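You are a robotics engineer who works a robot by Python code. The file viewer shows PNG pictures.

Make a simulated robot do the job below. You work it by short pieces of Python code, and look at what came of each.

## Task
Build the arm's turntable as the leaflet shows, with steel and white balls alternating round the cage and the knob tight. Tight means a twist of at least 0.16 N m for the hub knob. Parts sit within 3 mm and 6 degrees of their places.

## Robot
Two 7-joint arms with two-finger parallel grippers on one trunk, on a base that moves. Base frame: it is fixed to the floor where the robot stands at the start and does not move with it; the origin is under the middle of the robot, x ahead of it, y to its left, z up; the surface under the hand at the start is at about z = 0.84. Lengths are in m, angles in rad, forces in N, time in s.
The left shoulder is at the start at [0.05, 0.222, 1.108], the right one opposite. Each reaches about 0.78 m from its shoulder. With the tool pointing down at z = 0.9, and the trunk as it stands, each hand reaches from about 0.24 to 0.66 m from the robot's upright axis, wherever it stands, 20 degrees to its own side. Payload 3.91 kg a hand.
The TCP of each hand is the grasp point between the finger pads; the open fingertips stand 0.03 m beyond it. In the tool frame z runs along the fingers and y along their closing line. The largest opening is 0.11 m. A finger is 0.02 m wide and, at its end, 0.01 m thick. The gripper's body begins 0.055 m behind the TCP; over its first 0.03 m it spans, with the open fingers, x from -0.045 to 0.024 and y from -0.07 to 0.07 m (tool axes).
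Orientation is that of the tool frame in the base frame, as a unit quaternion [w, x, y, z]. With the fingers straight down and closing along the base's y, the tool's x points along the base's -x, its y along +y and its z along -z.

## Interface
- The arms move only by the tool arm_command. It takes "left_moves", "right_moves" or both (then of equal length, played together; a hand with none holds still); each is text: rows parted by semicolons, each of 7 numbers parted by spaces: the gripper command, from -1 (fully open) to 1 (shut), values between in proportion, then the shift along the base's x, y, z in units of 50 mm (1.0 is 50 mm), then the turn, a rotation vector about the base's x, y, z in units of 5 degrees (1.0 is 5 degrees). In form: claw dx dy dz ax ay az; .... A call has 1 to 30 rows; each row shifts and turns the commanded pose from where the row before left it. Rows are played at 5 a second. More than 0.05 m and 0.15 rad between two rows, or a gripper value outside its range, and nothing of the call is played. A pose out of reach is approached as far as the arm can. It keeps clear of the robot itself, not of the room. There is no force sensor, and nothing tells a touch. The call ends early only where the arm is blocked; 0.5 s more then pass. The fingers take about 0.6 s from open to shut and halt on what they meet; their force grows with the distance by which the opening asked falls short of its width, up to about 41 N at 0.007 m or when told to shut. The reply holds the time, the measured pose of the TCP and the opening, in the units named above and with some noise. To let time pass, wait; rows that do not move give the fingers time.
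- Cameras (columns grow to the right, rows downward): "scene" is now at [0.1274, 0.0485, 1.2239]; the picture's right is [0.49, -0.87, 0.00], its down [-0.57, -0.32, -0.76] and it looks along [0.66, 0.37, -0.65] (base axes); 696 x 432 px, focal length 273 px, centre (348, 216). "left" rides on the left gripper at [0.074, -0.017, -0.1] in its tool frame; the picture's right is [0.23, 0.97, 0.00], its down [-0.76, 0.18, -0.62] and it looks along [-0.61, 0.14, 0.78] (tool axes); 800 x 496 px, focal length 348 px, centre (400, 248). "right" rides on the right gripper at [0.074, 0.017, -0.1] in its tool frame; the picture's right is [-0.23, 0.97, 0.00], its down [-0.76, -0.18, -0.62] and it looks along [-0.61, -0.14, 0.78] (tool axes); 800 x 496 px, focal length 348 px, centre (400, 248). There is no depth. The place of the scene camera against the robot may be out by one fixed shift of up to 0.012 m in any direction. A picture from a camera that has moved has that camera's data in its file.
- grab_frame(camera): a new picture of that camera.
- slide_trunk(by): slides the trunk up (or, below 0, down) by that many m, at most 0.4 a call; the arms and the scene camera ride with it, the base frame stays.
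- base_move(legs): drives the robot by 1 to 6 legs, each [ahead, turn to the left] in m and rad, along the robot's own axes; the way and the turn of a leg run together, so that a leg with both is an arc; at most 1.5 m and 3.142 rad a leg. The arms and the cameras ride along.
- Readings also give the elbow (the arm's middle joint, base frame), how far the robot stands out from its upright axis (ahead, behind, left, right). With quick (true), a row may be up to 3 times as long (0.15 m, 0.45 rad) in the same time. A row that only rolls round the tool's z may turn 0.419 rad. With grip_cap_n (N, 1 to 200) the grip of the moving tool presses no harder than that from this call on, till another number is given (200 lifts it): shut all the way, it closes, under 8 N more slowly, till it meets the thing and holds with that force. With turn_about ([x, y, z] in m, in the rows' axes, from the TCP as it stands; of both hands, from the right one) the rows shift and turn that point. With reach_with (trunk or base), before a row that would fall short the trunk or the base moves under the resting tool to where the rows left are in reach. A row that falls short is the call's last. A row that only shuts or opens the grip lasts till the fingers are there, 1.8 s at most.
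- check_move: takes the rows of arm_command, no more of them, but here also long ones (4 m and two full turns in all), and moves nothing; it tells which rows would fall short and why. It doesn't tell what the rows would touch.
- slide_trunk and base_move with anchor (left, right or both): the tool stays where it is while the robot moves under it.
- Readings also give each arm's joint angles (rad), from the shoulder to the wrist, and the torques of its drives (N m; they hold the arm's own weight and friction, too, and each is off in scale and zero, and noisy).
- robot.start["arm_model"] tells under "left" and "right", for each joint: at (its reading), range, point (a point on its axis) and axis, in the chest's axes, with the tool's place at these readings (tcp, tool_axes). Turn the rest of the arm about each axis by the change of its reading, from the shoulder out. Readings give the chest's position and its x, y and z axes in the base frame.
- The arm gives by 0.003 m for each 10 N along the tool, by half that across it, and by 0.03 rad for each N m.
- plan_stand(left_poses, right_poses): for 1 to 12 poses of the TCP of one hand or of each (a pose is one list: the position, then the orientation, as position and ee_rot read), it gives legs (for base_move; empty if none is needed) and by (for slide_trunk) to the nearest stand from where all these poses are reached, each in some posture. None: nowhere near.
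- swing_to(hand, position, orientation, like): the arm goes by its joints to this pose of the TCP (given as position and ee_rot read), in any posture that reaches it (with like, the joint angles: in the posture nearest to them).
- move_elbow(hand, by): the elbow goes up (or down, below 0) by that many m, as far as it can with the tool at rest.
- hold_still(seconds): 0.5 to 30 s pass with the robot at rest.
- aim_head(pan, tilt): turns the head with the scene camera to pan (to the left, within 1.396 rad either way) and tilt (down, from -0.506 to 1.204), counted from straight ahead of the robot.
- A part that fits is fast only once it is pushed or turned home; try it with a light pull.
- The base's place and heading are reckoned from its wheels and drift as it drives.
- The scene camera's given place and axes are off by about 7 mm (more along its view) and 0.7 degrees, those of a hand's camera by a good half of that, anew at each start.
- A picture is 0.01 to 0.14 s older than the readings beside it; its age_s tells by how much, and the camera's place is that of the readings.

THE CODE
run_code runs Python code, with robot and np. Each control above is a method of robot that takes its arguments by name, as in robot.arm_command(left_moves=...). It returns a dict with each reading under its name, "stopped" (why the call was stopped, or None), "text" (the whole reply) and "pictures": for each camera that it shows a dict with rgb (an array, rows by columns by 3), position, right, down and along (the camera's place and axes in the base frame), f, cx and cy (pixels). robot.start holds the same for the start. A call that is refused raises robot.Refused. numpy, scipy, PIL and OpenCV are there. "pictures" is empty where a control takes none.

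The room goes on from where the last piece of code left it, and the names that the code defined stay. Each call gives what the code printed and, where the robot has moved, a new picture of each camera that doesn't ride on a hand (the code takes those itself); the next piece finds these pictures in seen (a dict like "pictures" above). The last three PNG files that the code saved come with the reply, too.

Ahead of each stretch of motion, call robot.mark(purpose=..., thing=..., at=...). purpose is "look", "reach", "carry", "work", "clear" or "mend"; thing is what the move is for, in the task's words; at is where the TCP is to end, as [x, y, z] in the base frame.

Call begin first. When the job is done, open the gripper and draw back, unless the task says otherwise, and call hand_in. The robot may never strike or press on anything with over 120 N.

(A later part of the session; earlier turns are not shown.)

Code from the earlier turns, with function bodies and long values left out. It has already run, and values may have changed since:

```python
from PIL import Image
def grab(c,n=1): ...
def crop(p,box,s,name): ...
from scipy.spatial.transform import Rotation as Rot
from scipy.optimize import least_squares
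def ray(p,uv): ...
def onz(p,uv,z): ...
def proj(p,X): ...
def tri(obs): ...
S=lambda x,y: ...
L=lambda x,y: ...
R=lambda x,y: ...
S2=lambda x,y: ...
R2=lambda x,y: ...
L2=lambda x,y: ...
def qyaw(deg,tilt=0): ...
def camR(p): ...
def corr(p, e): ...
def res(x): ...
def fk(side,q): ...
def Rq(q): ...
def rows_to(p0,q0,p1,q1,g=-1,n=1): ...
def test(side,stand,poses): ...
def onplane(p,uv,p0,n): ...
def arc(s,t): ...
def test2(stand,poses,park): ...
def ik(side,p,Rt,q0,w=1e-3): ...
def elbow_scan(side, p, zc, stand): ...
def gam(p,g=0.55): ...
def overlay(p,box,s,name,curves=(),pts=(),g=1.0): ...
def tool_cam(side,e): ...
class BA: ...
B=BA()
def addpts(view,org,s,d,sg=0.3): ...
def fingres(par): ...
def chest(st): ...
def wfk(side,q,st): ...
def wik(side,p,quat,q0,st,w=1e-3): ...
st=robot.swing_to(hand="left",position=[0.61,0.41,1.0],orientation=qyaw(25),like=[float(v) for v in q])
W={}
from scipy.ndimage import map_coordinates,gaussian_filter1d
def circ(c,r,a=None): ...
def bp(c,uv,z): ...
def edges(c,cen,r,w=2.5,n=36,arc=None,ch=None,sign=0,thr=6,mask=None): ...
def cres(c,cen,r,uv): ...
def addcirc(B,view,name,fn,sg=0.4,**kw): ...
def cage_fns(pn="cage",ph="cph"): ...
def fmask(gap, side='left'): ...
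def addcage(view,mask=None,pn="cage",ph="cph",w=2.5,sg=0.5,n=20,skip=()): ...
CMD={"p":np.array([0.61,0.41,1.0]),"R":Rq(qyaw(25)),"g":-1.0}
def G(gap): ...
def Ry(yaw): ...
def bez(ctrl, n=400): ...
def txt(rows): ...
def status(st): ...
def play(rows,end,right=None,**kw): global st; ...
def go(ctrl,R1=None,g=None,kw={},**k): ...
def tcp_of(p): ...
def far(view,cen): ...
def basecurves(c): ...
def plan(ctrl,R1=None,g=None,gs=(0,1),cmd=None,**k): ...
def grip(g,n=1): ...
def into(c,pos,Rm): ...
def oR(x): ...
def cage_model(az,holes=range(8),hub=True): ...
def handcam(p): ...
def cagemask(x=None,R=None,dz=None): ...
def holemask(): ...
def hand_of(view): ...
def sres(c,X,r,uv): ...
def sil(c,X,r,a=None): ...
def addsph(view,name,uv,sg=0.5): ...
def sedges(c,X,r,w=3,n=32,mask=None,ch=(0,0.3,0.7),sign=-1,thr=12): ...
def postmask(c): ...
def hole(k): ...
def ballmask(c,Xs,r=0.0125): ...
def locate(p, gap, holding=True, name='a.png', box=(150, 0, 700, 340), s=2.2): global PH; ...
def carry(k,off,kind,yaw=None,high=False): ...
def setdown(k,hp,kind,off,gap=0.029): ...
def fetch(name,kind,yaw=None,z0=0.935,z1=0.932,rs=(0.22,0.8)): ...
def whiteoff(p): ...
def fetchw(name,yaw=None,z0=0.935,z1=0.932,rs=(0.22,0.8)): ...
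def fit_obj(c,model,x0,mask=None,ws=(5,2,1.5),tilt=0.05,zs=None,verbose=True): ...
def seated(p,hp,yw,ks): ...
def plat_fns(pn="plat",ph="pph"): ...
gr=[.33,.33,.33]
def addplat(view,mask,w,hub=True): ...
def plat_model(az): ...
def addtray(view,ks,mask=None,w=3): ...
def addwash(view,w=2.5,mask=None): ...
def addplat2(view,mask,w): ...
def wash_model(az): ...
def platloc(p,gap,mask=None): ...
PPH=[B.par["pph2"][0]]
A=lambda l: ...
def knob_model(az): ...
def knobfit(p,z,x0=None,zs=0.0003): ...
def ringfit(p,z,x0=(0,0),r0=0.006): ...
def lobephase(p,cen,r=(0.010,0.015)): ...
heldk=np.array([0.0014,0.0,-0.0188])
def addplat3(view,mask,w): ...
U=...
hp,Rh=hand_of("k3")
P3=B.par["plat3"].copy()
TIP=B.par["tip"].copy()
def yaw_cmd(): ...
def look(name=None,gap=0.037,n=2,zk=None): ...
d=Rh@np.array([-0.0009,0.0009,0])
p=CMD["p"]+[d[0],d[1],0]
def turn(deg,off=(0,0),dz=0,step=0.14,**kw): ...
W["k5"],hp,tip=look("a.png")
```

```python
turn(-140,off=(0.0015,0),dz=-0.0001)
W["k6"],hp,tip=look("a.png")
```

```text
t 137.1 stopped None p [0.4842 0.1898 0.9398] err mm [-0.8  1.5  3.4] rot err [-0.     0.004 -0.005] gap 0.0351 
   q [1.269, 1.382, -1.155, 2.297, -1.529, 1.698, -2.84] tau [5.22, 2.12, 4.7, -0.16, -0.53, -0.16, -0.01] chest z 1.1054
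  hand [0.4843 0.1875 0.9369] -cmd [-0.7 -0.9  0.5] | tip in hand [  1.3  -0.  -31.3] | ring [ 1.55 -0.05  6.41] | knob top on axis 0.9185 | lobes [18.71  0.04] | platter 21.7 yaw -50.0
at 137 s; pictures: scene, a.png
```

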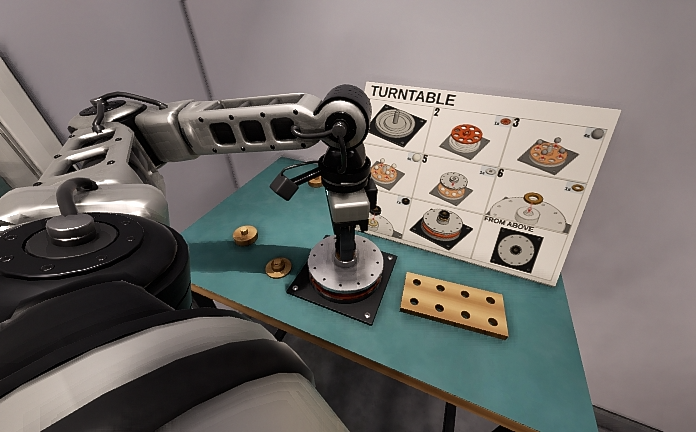

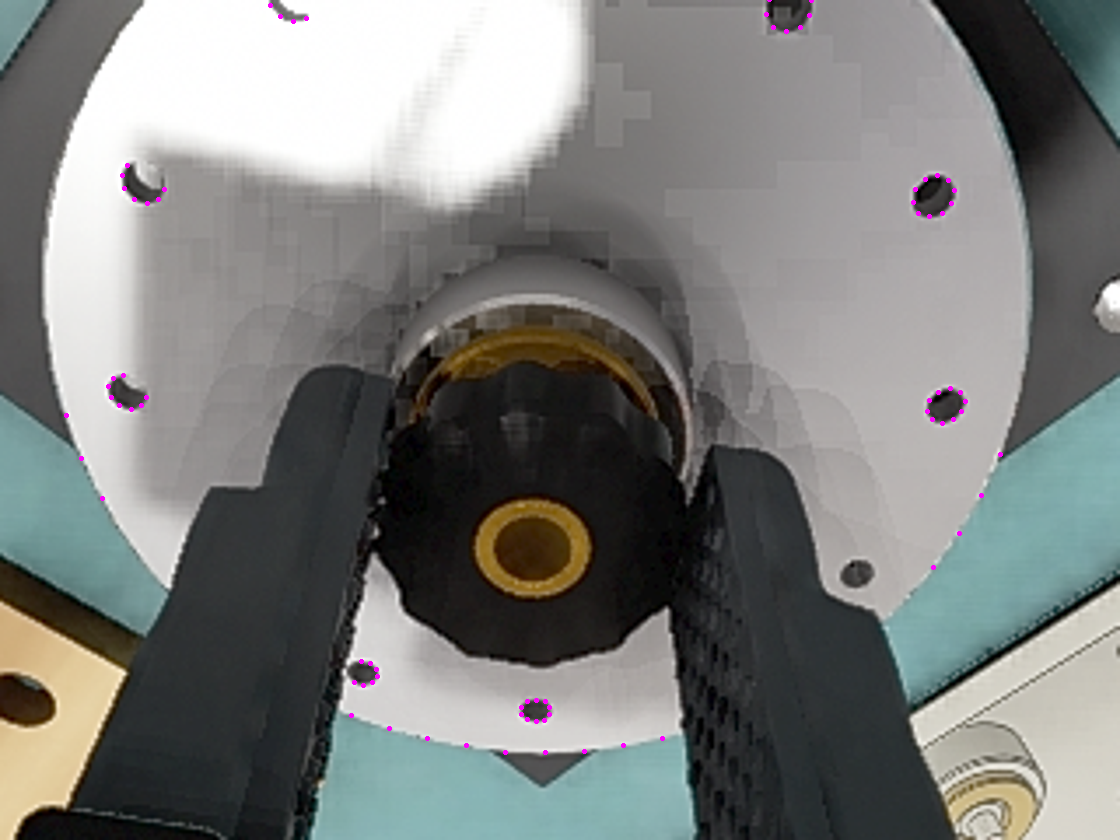

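```python
def rolls(deg,g,shift=(0,0,0),vmax=0.40):
    a=np.radians(abs(deg));sg=np.sign(deg)
    if a<=0.14: st_=[a]
    else:
        mid=a-0.14
        if mid<=0.28: st_=[0.14,mid]
        else:
            mid-=0.14;n=int(np.ceil(mid/vmax));st_=[0.14]+[mid/n]*n+[0.14]
    rows=[[g,0,0,0,0,0,sg*s/np.radians(5)] for s in st_];rows[0][1:4]=list(np.array(shift)/0.05)
    return rows
GO=G(0.049)
def rewind(deg,target,cap):
    sh=np.array(target)-CMD["p"]
    rows=grip(GO)+rolls(deg,GO,sh)+grip(GO)+grip(1.0)
    return play(rows,{"p":np.array(target,float),"R":Rot.from_rotvec([0,0,np.radians(deg)])*CMD["R"],"g":1.0},grip_cap_n=cap)
def stroke(deg,dz=0,vmax=0.40,**kw):
    return play(rolls(-deg,1.0,(0,0,dz),vmax),{"p":CMD["p"]+[0,0,dz],"R":Rot.from_rotvec([0,0,-np.radians(deg)])*CMD["R"]},**kw)
heldk=np.array([0,0,-0.0188])
rewind(322,[TIP[0]+0.0007,TIP[1]+0.0009,0.9182+0.0188+0.0005],8)
W["k7"],hp,tip=look("a.png")
stroke(322,-0.001)
W["k8"],hp,tip=look("b.png")
```

```text
t 142.6 stopped None p [0.4857 0.1883 0.9392] err mm [-0.1  1.   1.7] rot err [-0.001 -0.004 -0.004] gap 0.0351 
   q [1.285, 1.381, -1.175, 2.3, -1.538, 1.691, 2.786] tau [5.65, 1.33, 5.04, 0.21, -0.01, 0.02, 0.06] chest z 1.1068
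  hand [0.4854 0.1868 0.9378] -cmd [-0.4 -0.6  0.3] | tip in hand [  0.3  -0.3 -32.1] | ring [ 0.08 -0.09  6.33] | knob top on axis 0.9187 | lobes [2.81 0.02] | platter 21.8 yaw -88.0
t 146.2 stopped None p [0.4854 0.1874 0.9379] err mm [-0.4  0.1  1.4] rot err [ 0.001  0.002 -0.003] gap 0.0351 
   q [1.216, 1.375, -1.112, 2.299, -1.548, 1.698, -2.834] tau [5.73, 2.0, 5.12, 0.3, -0.06, 0.09, -0.01] chest z 1.1092
  hand [0.4851 0.1866 0.9363] -cmd [-0.7 -0.7 -0.2] | tip in hand [  0.2  -0.1 -30.7] | ring [ 0.13 -0.08  6.38] | knob top on axis 0.9175 | lobes [26.21  0.03] | platter 21.6 yaw -50.0
at 146 s; pictures: scene, a.png, b.png
```

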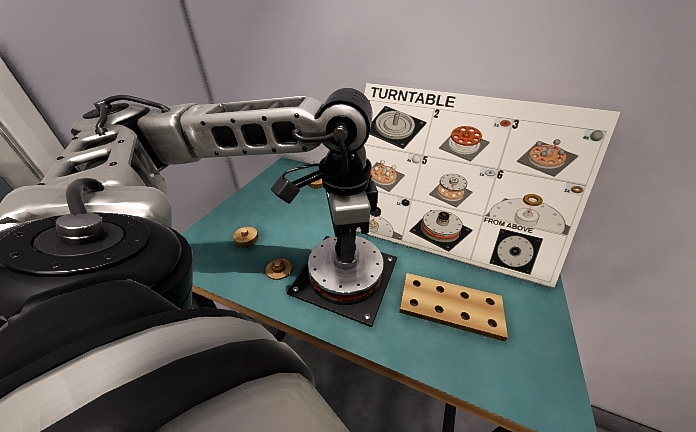

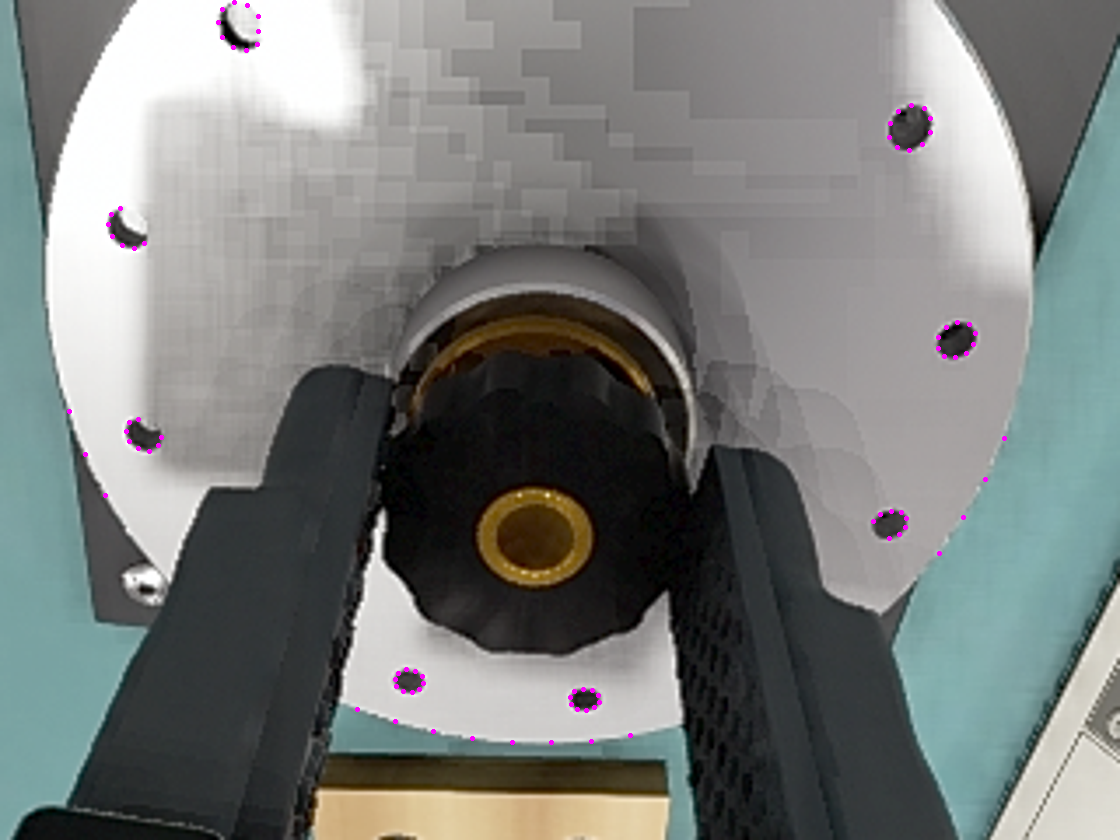

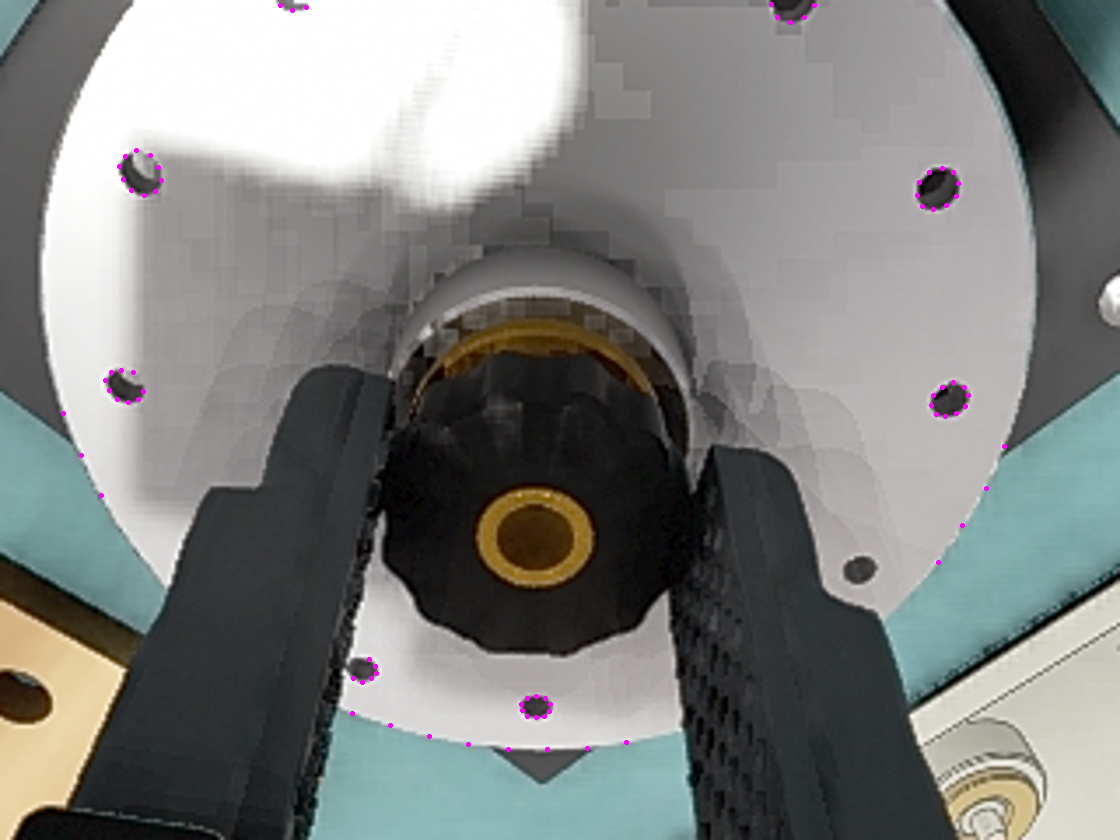

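```python
def lobephase(p,cen):
    hc=handcam(p);az=np.arctan2(-hc["position"][1],-hc["position"][0]);a=az+np.radians(np.arange(-60,60,0.5));g=p["rgb"].astype(float).mean(2)
    rs=np.linspace(0.0145,0.0195,41)
    v=np.array([map_coordinates(g,(proj(hc,circ(np.array(cen)-[0,0,0.001],rr,a))-0.5).T[::-1],order=1) for rr in rs])
    r=(v<0.5*(v[:4].mean(0)+v[-4:].mean(0))).sum(0).astype(float)
    Am=np.c_[np.cos(12*a),np.sin(12*a),np.ones_like(a),a-az,(a-az)**2];co=np.linalg.lstsq(Am,r,rcond=None)[0]
    return (np.degrees(np.arctan2(co[1],co[0]))/12)%30,np.hypot(co[0],co[1])
for k in("k4","k5","k6","k7","k8"): print(k,lobephase(W[k],np.r_[ringfit(W[k],-0.0188,(0.001,0),0.0063)[:2],-0.0188]))
def cycle(n,cap=8,deg=322):
    rewind(deg,CMD["p"]+[0,0,-0.0002],cap)
    W["r%d"%n],hp,tip=look(None)
    stroke(deg,-0.001)
    W["s%d"%n],hp,tip=look("a.png")
cycle(3)
```

```text
k4 (np.float64(15.495438029597997), np.float64(2.8423609374952137))
k5 (np.float64(15.496372486436242), np.float64(2.9772269102183175))
k6 (np.float64(15.683712617514987), np.float64(2.9114075446107317))
k7 (np.float64(24.381530474221847), np.float64(3.4773413885102222))
k8 (np.float64(24.453744885493478), np.float64(3.246661725131173))
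t 151.5 stopped None p [0.4857 0.1872 0.9378] err mm [-0.1 -0.1  1.5] rot err [-0.001 -0.001 -0.007] gap 0.0352 
   q [1.253, 1.379, -1.152, 2.3, -1.546, 1.688, 2.784] tau [6.09, 1.86, 4.97, -0.22, -0.15, -0.06, 0.05] chest z 1.1088
  hand [0.4854 0.1862 0.9363] -cmd [-0.4 -1.1 -0. ] | tip in hand [ -0.2  -0.3 -30.6] | ring [-0.15 -0.03  6.35] | knob top on axis 0.9176 | lobes [2.1  3.22] | platter 21.8 yaw -88.0
t 155.1 stopped None p [0.4855 0.1876 0.937 ] err mm [-0.3  0.3  1.7] rot err [ 0.     0.    -0.001] gap 0.0352 
   q [1.318, 1.381, -1.22, 2.299, -1.539, 1.679, -2.833] tau [5.96, 0.21, 5.38, 0.12, -0.12, -0.42, -0.02] chest z 1.1072
  hand [0.4853 0.1863 0.9351] -cmd [-0.5 -1.  -0.2] | tip in hand [ -0.2  -0.1 -29.4] | ring [-0.08 -0.06  6.38] | knob top on axis 0.9165 | lobes [2.93 2.86] | platter 21.7 yaw -50.0
at 155 s; pictures: scene, a.png
```

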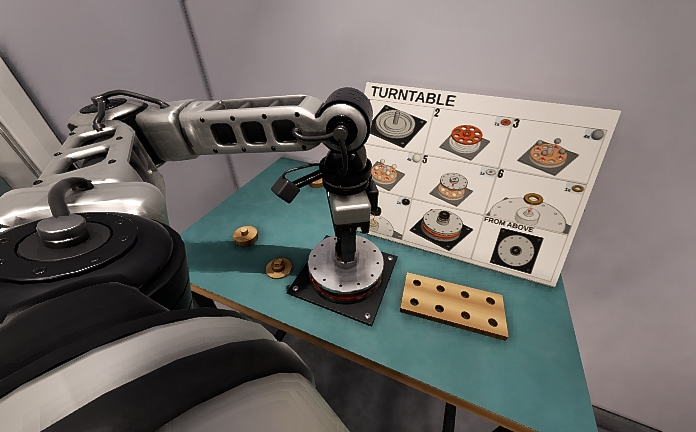

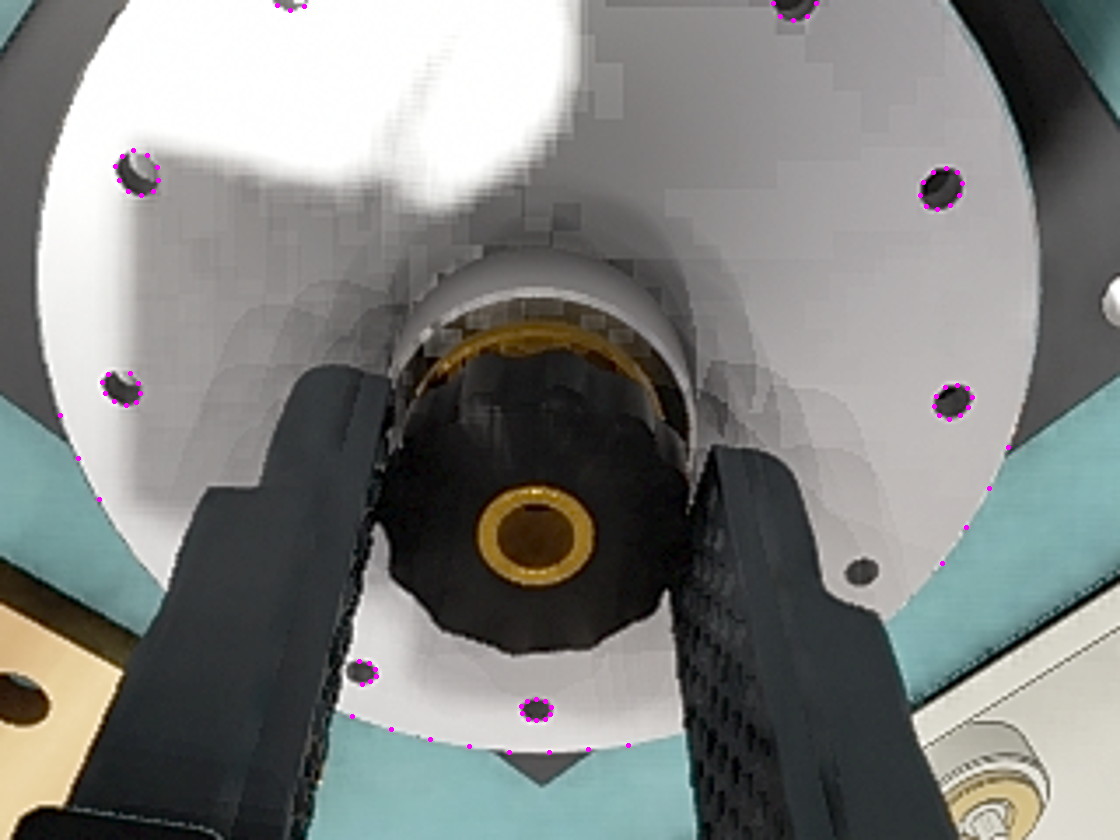

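```python
cycle(4)
```

```text
t 160.6 stopped None p [0.4858 0.1862 0.9362] err mm [ 0.  -1.1  1.1] rot err [ 0.003 -0.003  0.002] gap 0.0353 
   q [1.299, 1.375, -1.194, 2.299, -1.539, 1.688, 2.794] tau [5.94, 1.13, 4.8, 0.08, -0.03, 0.05, 0.05] chest z 1.1053
  hand [0.4853 0.1854 0.9352] -cmd [-0.4 -2.   0.1] | tip in hand [ -1.1  -0.2 -29.5] | ring [-1.13 -0.04  6.36] | knob top on axis 0.9163 | lobes [10.97  2.56] | platter 21.5 yaw -88.0
t 164.2 stopped None p [0.486  0.187  0.9358] err mm [ 0.2 -0.3  1.7] rot err [-0.004 -0.003 -0.003] gap 0.0353 
   q [1.286, 1.381, -1.192, 2.3, -1.548, 1.677, -2.836] tau [4.98, 3.07, 4.67, 0.34, 0.1, 0.56, 0.0] chest z 1.1084
  hand [0.486  0.1856 0.9341] -cmd [ 0.2 -1.7 -0. ] | tip in hand [ -1.2  -0.2 -28.4] | ring [-1.09 -0.05  6.38] | knob top on axis 0.9155 | lobes [11.07  2.68] | platter 21.7 yaw -50.0
at 164 s; pictures: scene, a.png
```

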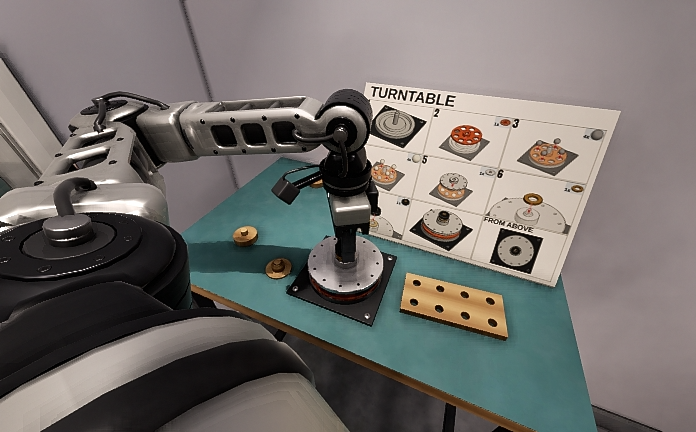

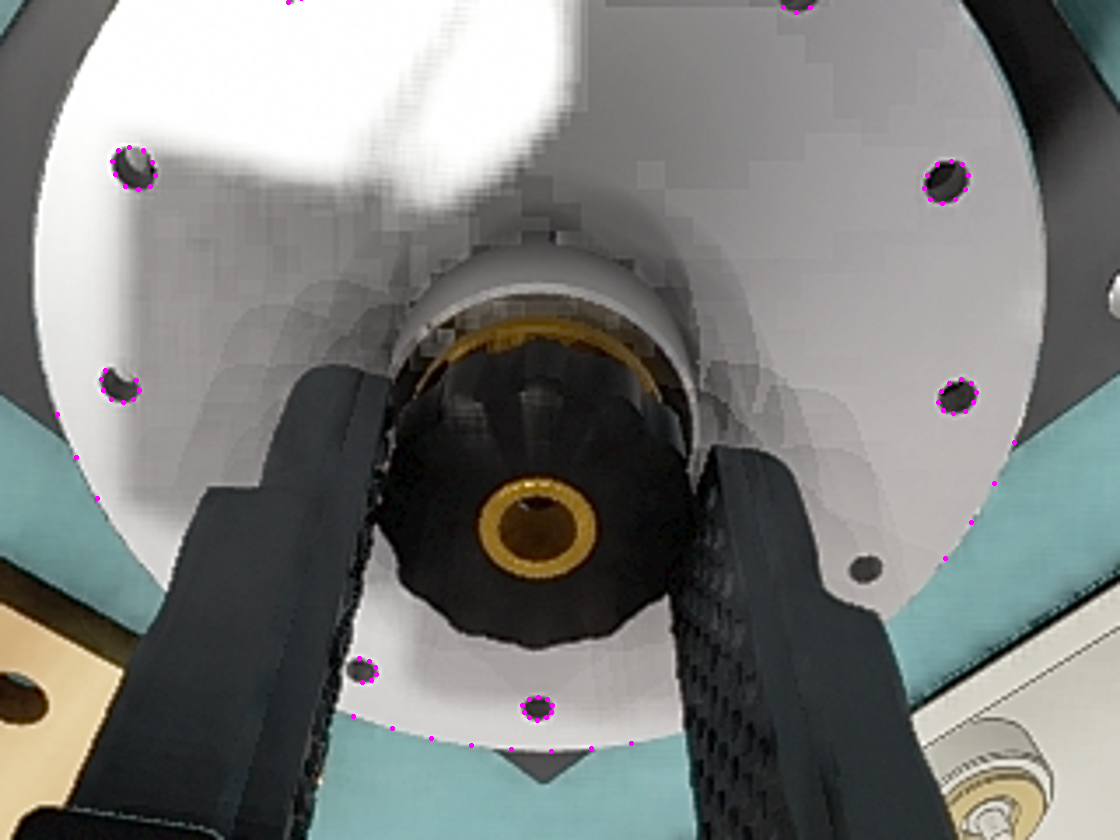

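```python
rewind(322,CMD["p"]+[0,0.0005,-0.0002],8)
W["r5"],hp,tip=look(None)
stroke(322,-0.001)
W["s5"],hp,tip=look("a.png")
```

```text
t 169.7 stopped None p [0.4865 0.1887 0.9357] err mm [0.7 0.9 1.8] rot err [-0.003 -0.    -0.001] gap 0.0353 
   q [1.278, 1.382, -1.182, 2.299, -1.546, 1.681, 2.784] tau [5.85, 1.39, 4.89, 0.12, 0.02, 0.04, 0.07] chest z 1.1086
  hand [0.4853 0.1865 0.9344] -cmd [-0.5 -1.3  0.5] | tip in hand [  0.   -0.2 -28.7] | ring [-0.1  -0.1   6.33] | knob top on axis 0.9154 | lobes [18.88  3.03] | platter 21.6 yaw -88.0
t 173.3 stopped None p [0.4856 0.188  0.935 ] err mm [-0.2  0.2  2.1] rot err [0.003 0.001 0.005] gap 0.0356 
   q [1.257, 1.379, -1.176, 2.3, -1.557, 1.679, -2.826] tau [5.69, 1.08, 5.08, 0.08, 0.03, 0.15, -0.13] chest z 1.1106
  hand [0.4849 0.1868 0.9332] -cmd [-0.9 -1.   0.3] | tip in hand [  0.4  -0.1 -27.5] | ring [0.6  0.05 6.39] | knob top on axis 0.9147 | lobes [5.17 2.96] | platter 21.1 yaw -50.0
at 173 s; pictures: scene, a.png
```

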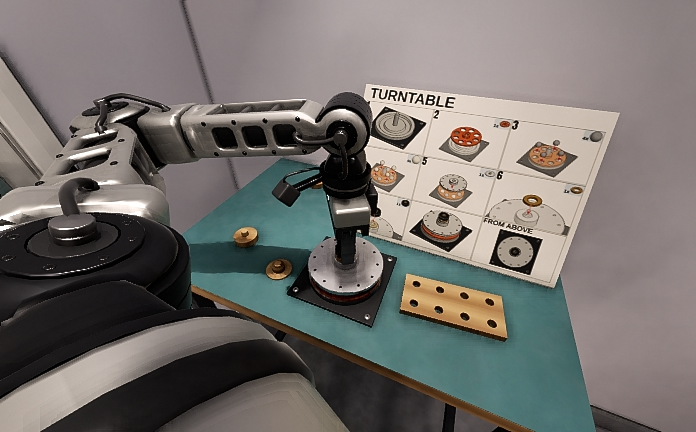

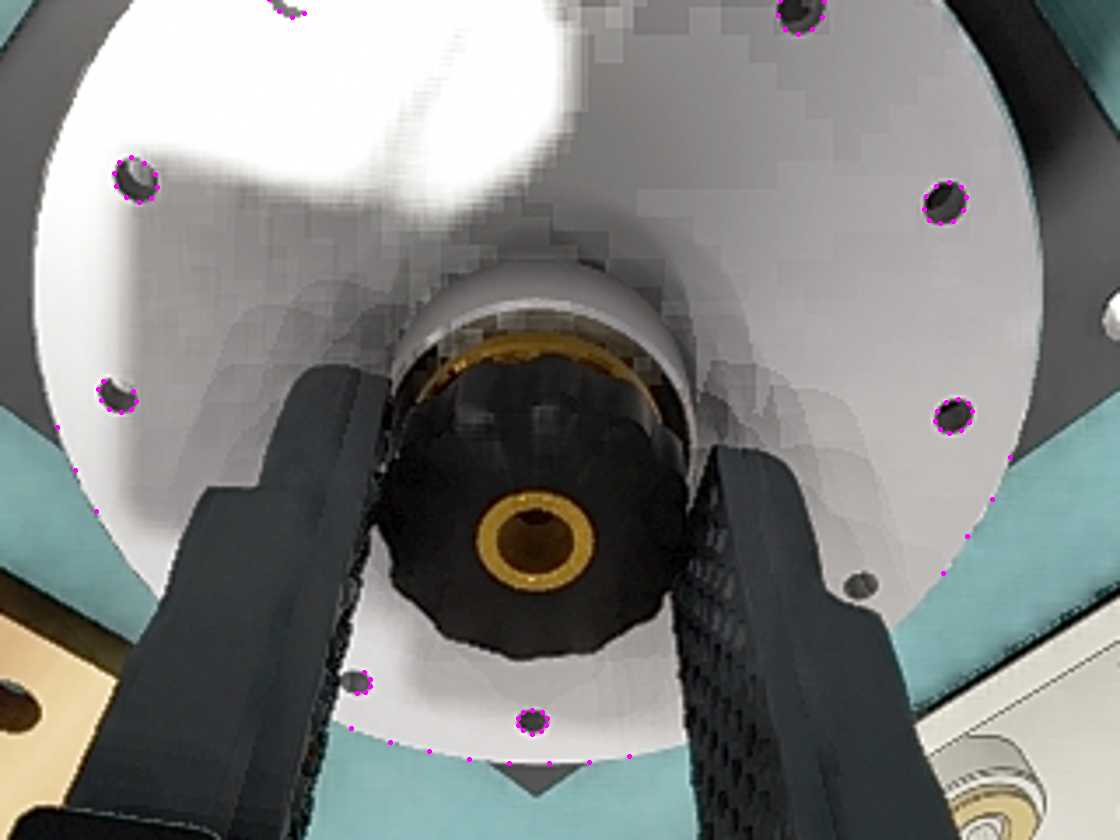

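```python
def tau7(n=3):
    v=[st["left_joint torques"][6]]
    for i in range(n): v.append(robot.hold_still(seconds=0.5)["left_joint torques"][6])
    print("  tau7",v,round(np.mean(v),3));return np.mean(v)
tau7(2)
rewind(80,CMD["p"]+[0.0002,0.0001,0],13)
W["t0"],hp,tip=look(None);tau7(2)
turn(-24,step=0.07)
W["t1"],hp,tip=look("a.png");tau7(2)
```

```text
tau7 [-0.13, -0.02, -0.02] -0.057
t 177.4 stopped None p [0.4852 0.1865 0.9334] err mm [-0.8 -1.4  0.5] rot err [-0.003  0.003  0.   ] gap 0.0353 
   q [1.213, 1.377, -1.133, 2.299, -1.56, 1.681, -1.438] tau [5.31, 3.38, 4.47, 0.34, 0.13, 0.53, 0.03] chest z 1.1106
  hand [0.4855 0.1866 0.9322] -cmd [-0.5 -1.3 -0.7] | tip in hand [ -0.5   0.  -26.5] | ring [0.28 0.08 6.46] | knob top on axis 0.9146 | lobes [15.41  2.98] | platter 21.5 yaw 30.0
  tau7 [0.03, 0.04, 0.08] 0.05
t 180.0 stopped None p [0.4854 0.1873 0.9349] err mm [-0.6 -0.6  2. ] rot err [-0.002 -0.006  0.003] gap 0.0347 
   q [1.201, 1.377, -1.117, 2.304, -1.566, 1.681, -1.85] tau [5.02, 2.8, 4.72, 1.05, 0.25, 0.47, -0.15] chest z 1.1106
  hand [0.4858 0.1864 0.9328] -cmd [-0.2 -1.5 -0.1] | tip in hand [ -0.7   0.1 -27.1] | ring [-0.13  0.06  6.42] | knob top on axis 0.9149 | lobes [9.03 2.62] | platter 21.2 yaw 6.0
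  tau7 [-0.15, -0.13, -0.14] -0.14
at 181 s; pictures: scene, a.png
```

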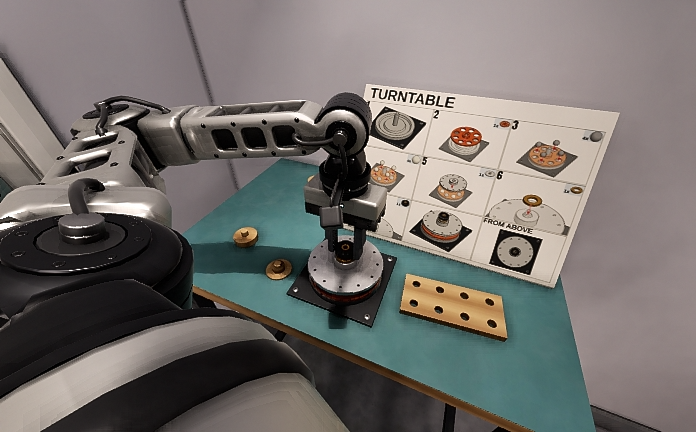

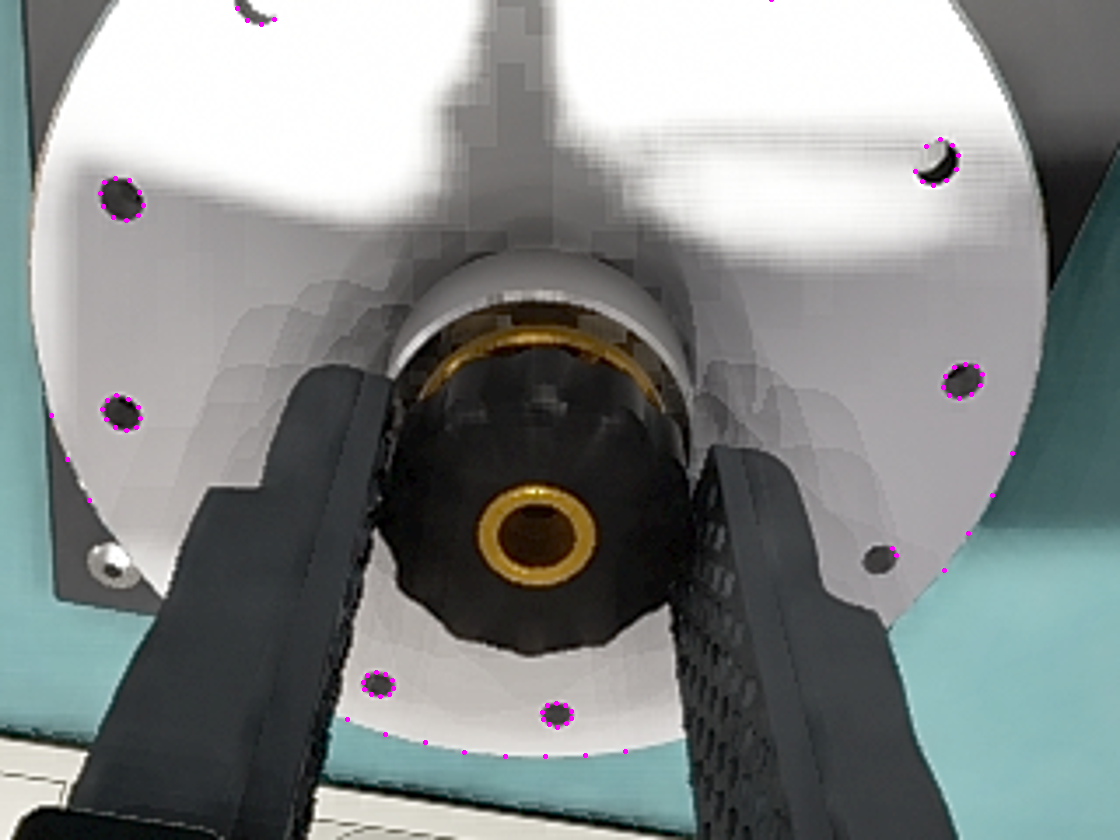

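```python
rows=grip(1.0,2)+[[1.0,0,0,0,0,0,-0.8]]*5
play(rows,{"R":Rot.from_rotvec([0,0,-np.radians(20)])*CMD["R"]},grip_cap_n=21)
W["t2"],hp,tip=look("a.png");tau7(3)
```

```text
t 182.7 stopped None p [0.4868 0.1866 0.9355] err mm [ 0.8 -1.3  2.6] rot err [-0.004 -0.003  0.006] gap 0.0352 
   q [1.19, 1.377, -1.105, 2.299, -1.564, 1.682, -2.201] tau [5.34, 2.5, 4.71, 0.01, -0.01, 0.74, -0.33] chest z 1.1106
  hand [0.4863 0.1861 0.9333] -cmd [ 0.3 -1.8  0.4] | tip in hand [ -1.2   0.  -27.6] | ring [-0.95 -0.05  6.39] | knob top on axis 0.9149 | lobes [28.97  3.15] | platter 21.1 yaw -14.0
  tau7 [-0.33, -0.26, -0.24, -0.29] -0.28
at 184 s; pictures: scene, a.png
```

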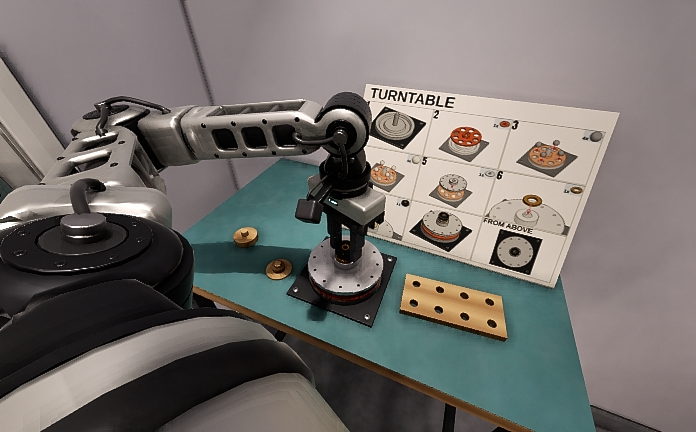

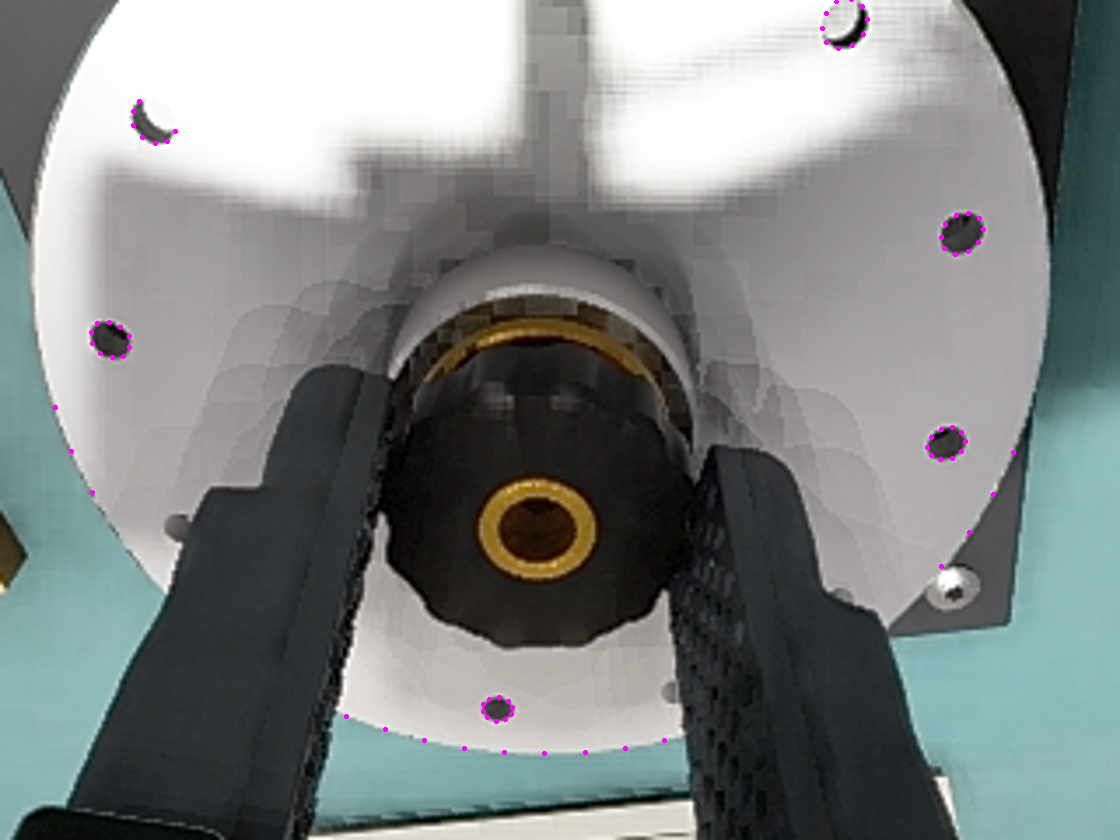

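```python
p=CMD["p"].copy()
go([[p[0],p[1],p[2]+0.003]],v=0.002)
W["t3"],hp,tip=look(None)
c=B.cam("a4");g=B.par["tip"]
sh=np.array([(140+a/12,120+b/12) for a,b in[(360,600),(400,545),(470,530),(560,560),(630,625),(665,700)]])
s=least_squares(lambda x:cres(c,np.array([g[0],g[1],x[0]]),x[1],sh),[0.897,0.006],x_scale=0.001);print("shoulder z, r",s.x)
c=B.cam("a7");sh=np.array([(350+a/6,180+b/6) for a,b in[(150,400),(175,345),(255,313),(335,345),(368,410),(160,440),(355,455)]])
s=least_squares(lambda x:cres(c,np.array([g[0],g[1],x[0]]),x[1],sh),[0.897,0.006],x_scale=0.001);print("shoulder z, r",s.x)
```

```text
t 185.0 stopped None p [0.4868 0.1867 0.9355] err mm [ 0.8 -1.2 -0.4] rot err [-0.002 -0.002  0.002] gap 0.0349 
   q [1.292, 1.384, -1.201, 2.299, -1.545, 1.672, -2.204] tau [6.87, 2.0, 6.1, 0.31, 0.06, 0.76, -0.18] chest z 1.1075
  hand [0.4862 0.1861 0.9333] -cmd [ 0.3 -1.8 -2.6] | tip in hand [ -1.2   0.  -27.6] | ring [-0.98 -0.07  6.4 ] | knob top on axis 0.9148 | lobes [29.08  3.24] | platter 21.4 yaw -14.0
shoulder z, r [0.8982 0.006 ]
shoulder z, r [0.8968 0.0063]
at 185 s; pictures: scene
```

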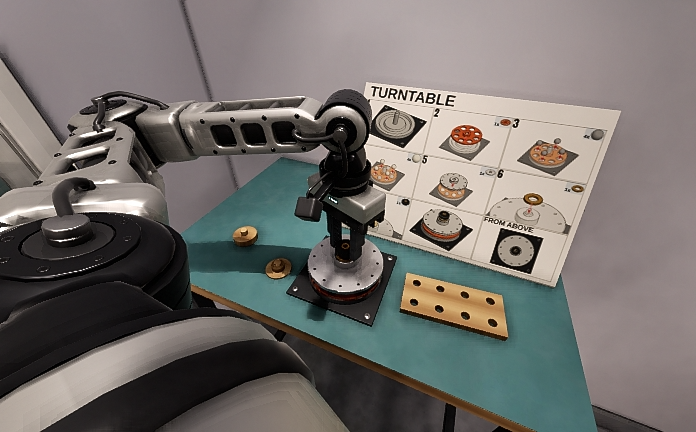

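```python
p=CMD["p"].copy()
robot.mark(purpose="clear",thing="hub knob",at=[0.42,0.29,1.05])
play(grip(G(0.055)),{"g":G(0.055)},grip_cap_n=200)
go([[p[0],p[1],0.975],[p[0]-0.01,p[1]+0.015,1.02],[0.42,0.29,1.05]],g=-1.0,v=0.025,gs=(0.2,0.8))
W["e"]=grab("left",3);sc=grab("scene",5)
Image.fromarray(W["e"]["rgb"]).save("a.png")
crop(sc,(285,220,405,330),9,"b.png")
overlay(W["e"],(130,30,380,240),5,"c.png",g=0.75)
```

```text
t 185.5 stopped None p [0.4856 0.1885 0.9387] err mm [-0.4  0.6  2.8] rot err [-0.006  0.001 -0.004] gap 0.055 
   q [1.297, 1.386, -1.196, 2.297, -1.536, 1.679, -2.213] tau [6.45, 0.97, 4.97, -0.35, 0.01, 0.06, 0.0] chest z 1.1078
t 187.9 stopped None p [0.4214 0.2912 1.052 ] err mm [1.4 1.2 2. ] rot err [-0.    -0.002 -0.002] gap 0.1097 
   q [1.517, 1.792, -0.946, 2.32, -1.15, 1.969, -2.499] tau [2.04, 0.36, 4.13, -1.41, 0.03, 0.08, -0.01] chest z 1.1077
at 188 s; pictures: scene, a.png, b.png, c.png
```

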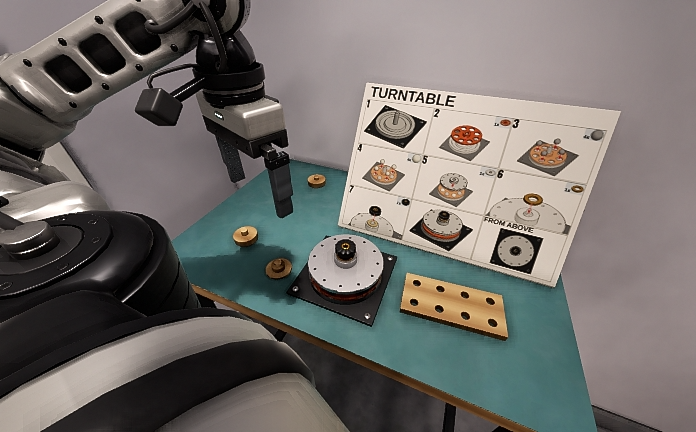

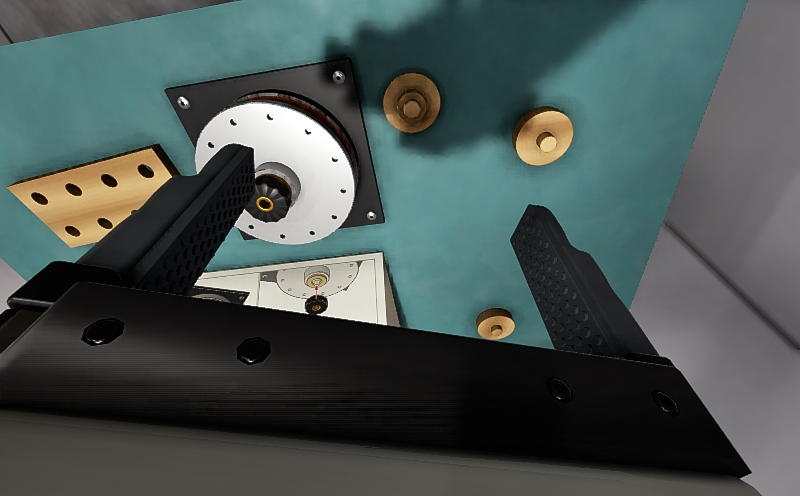

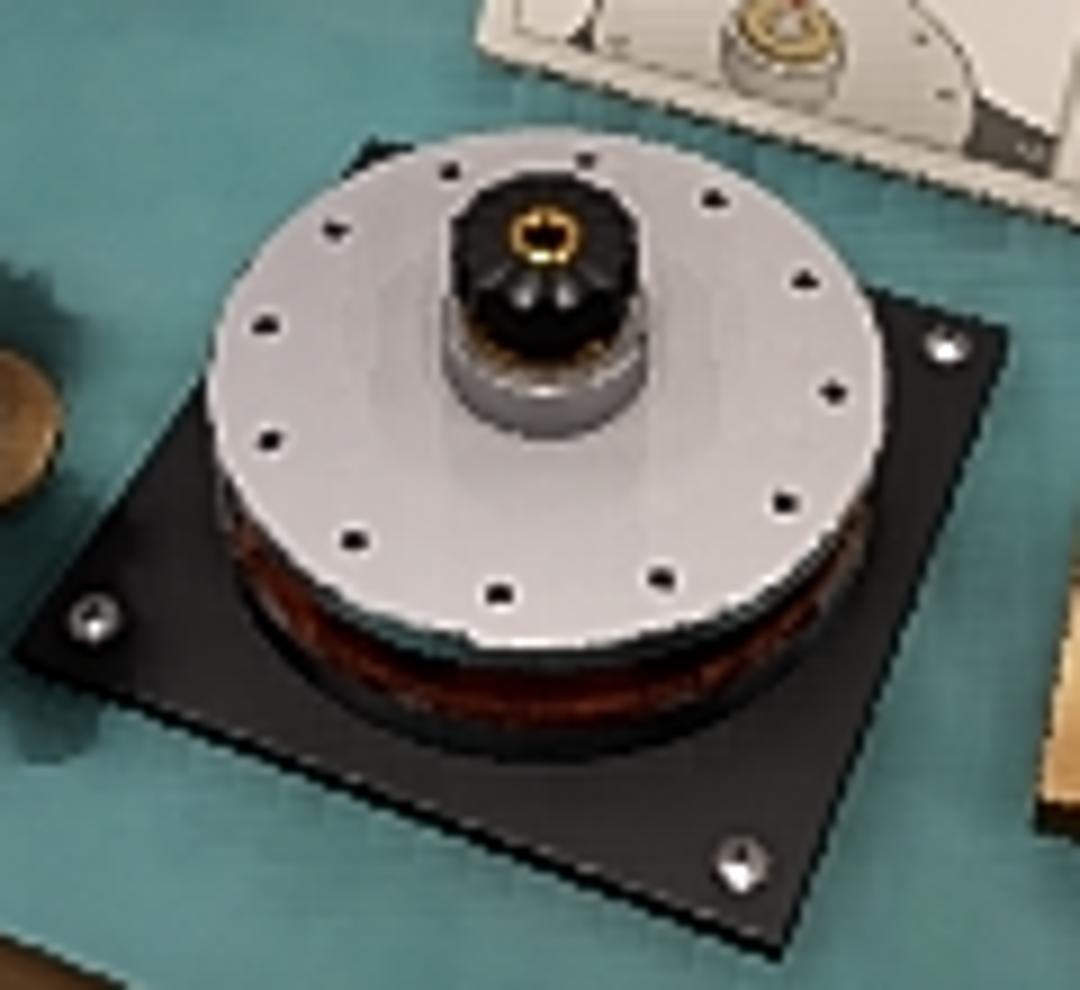

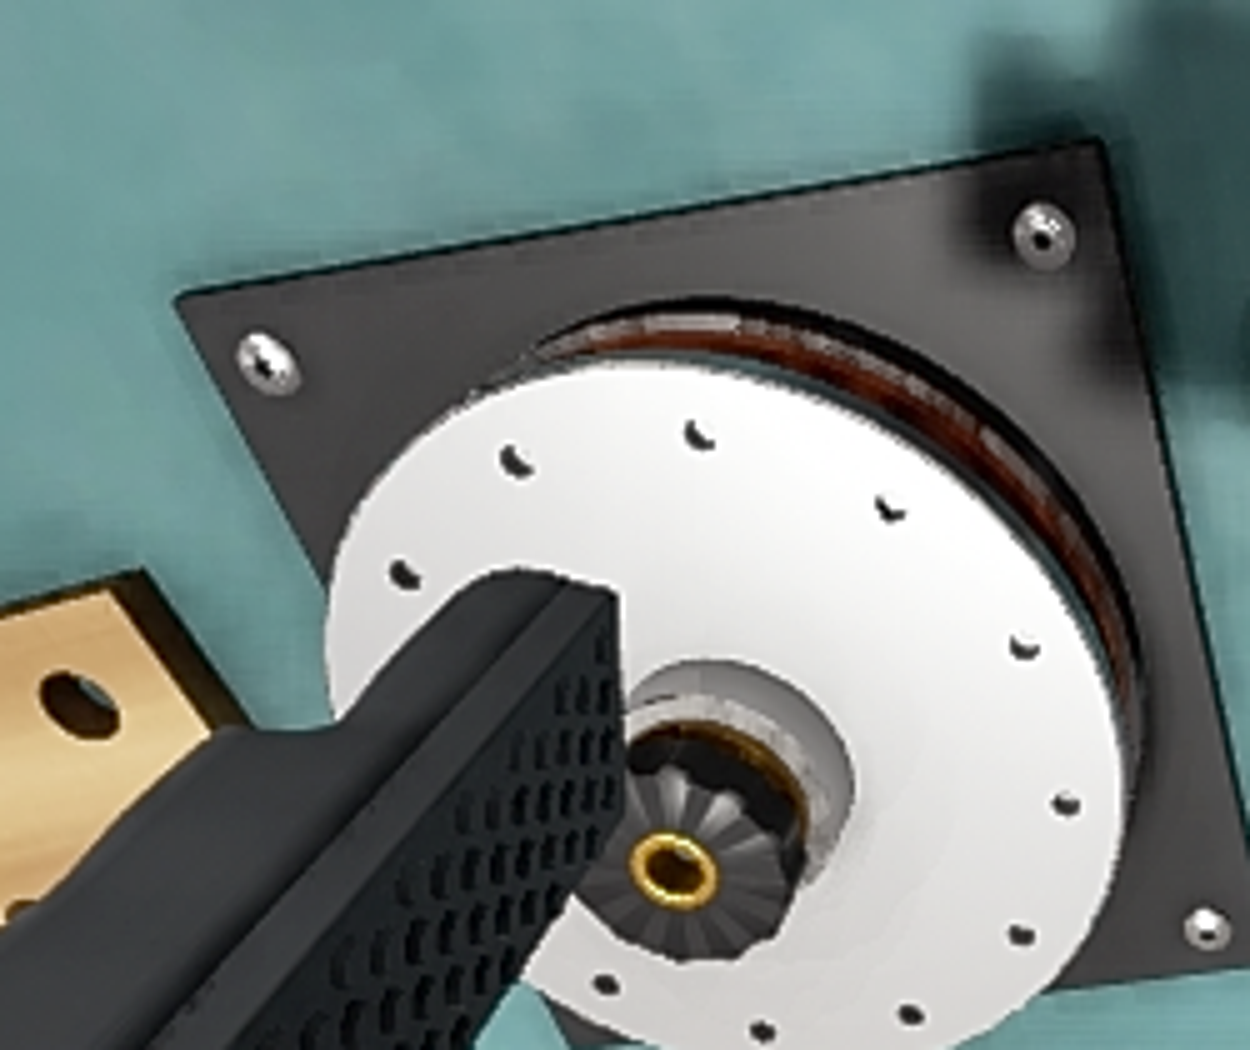

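Request:
hand_in()

```text
Handed in.
```

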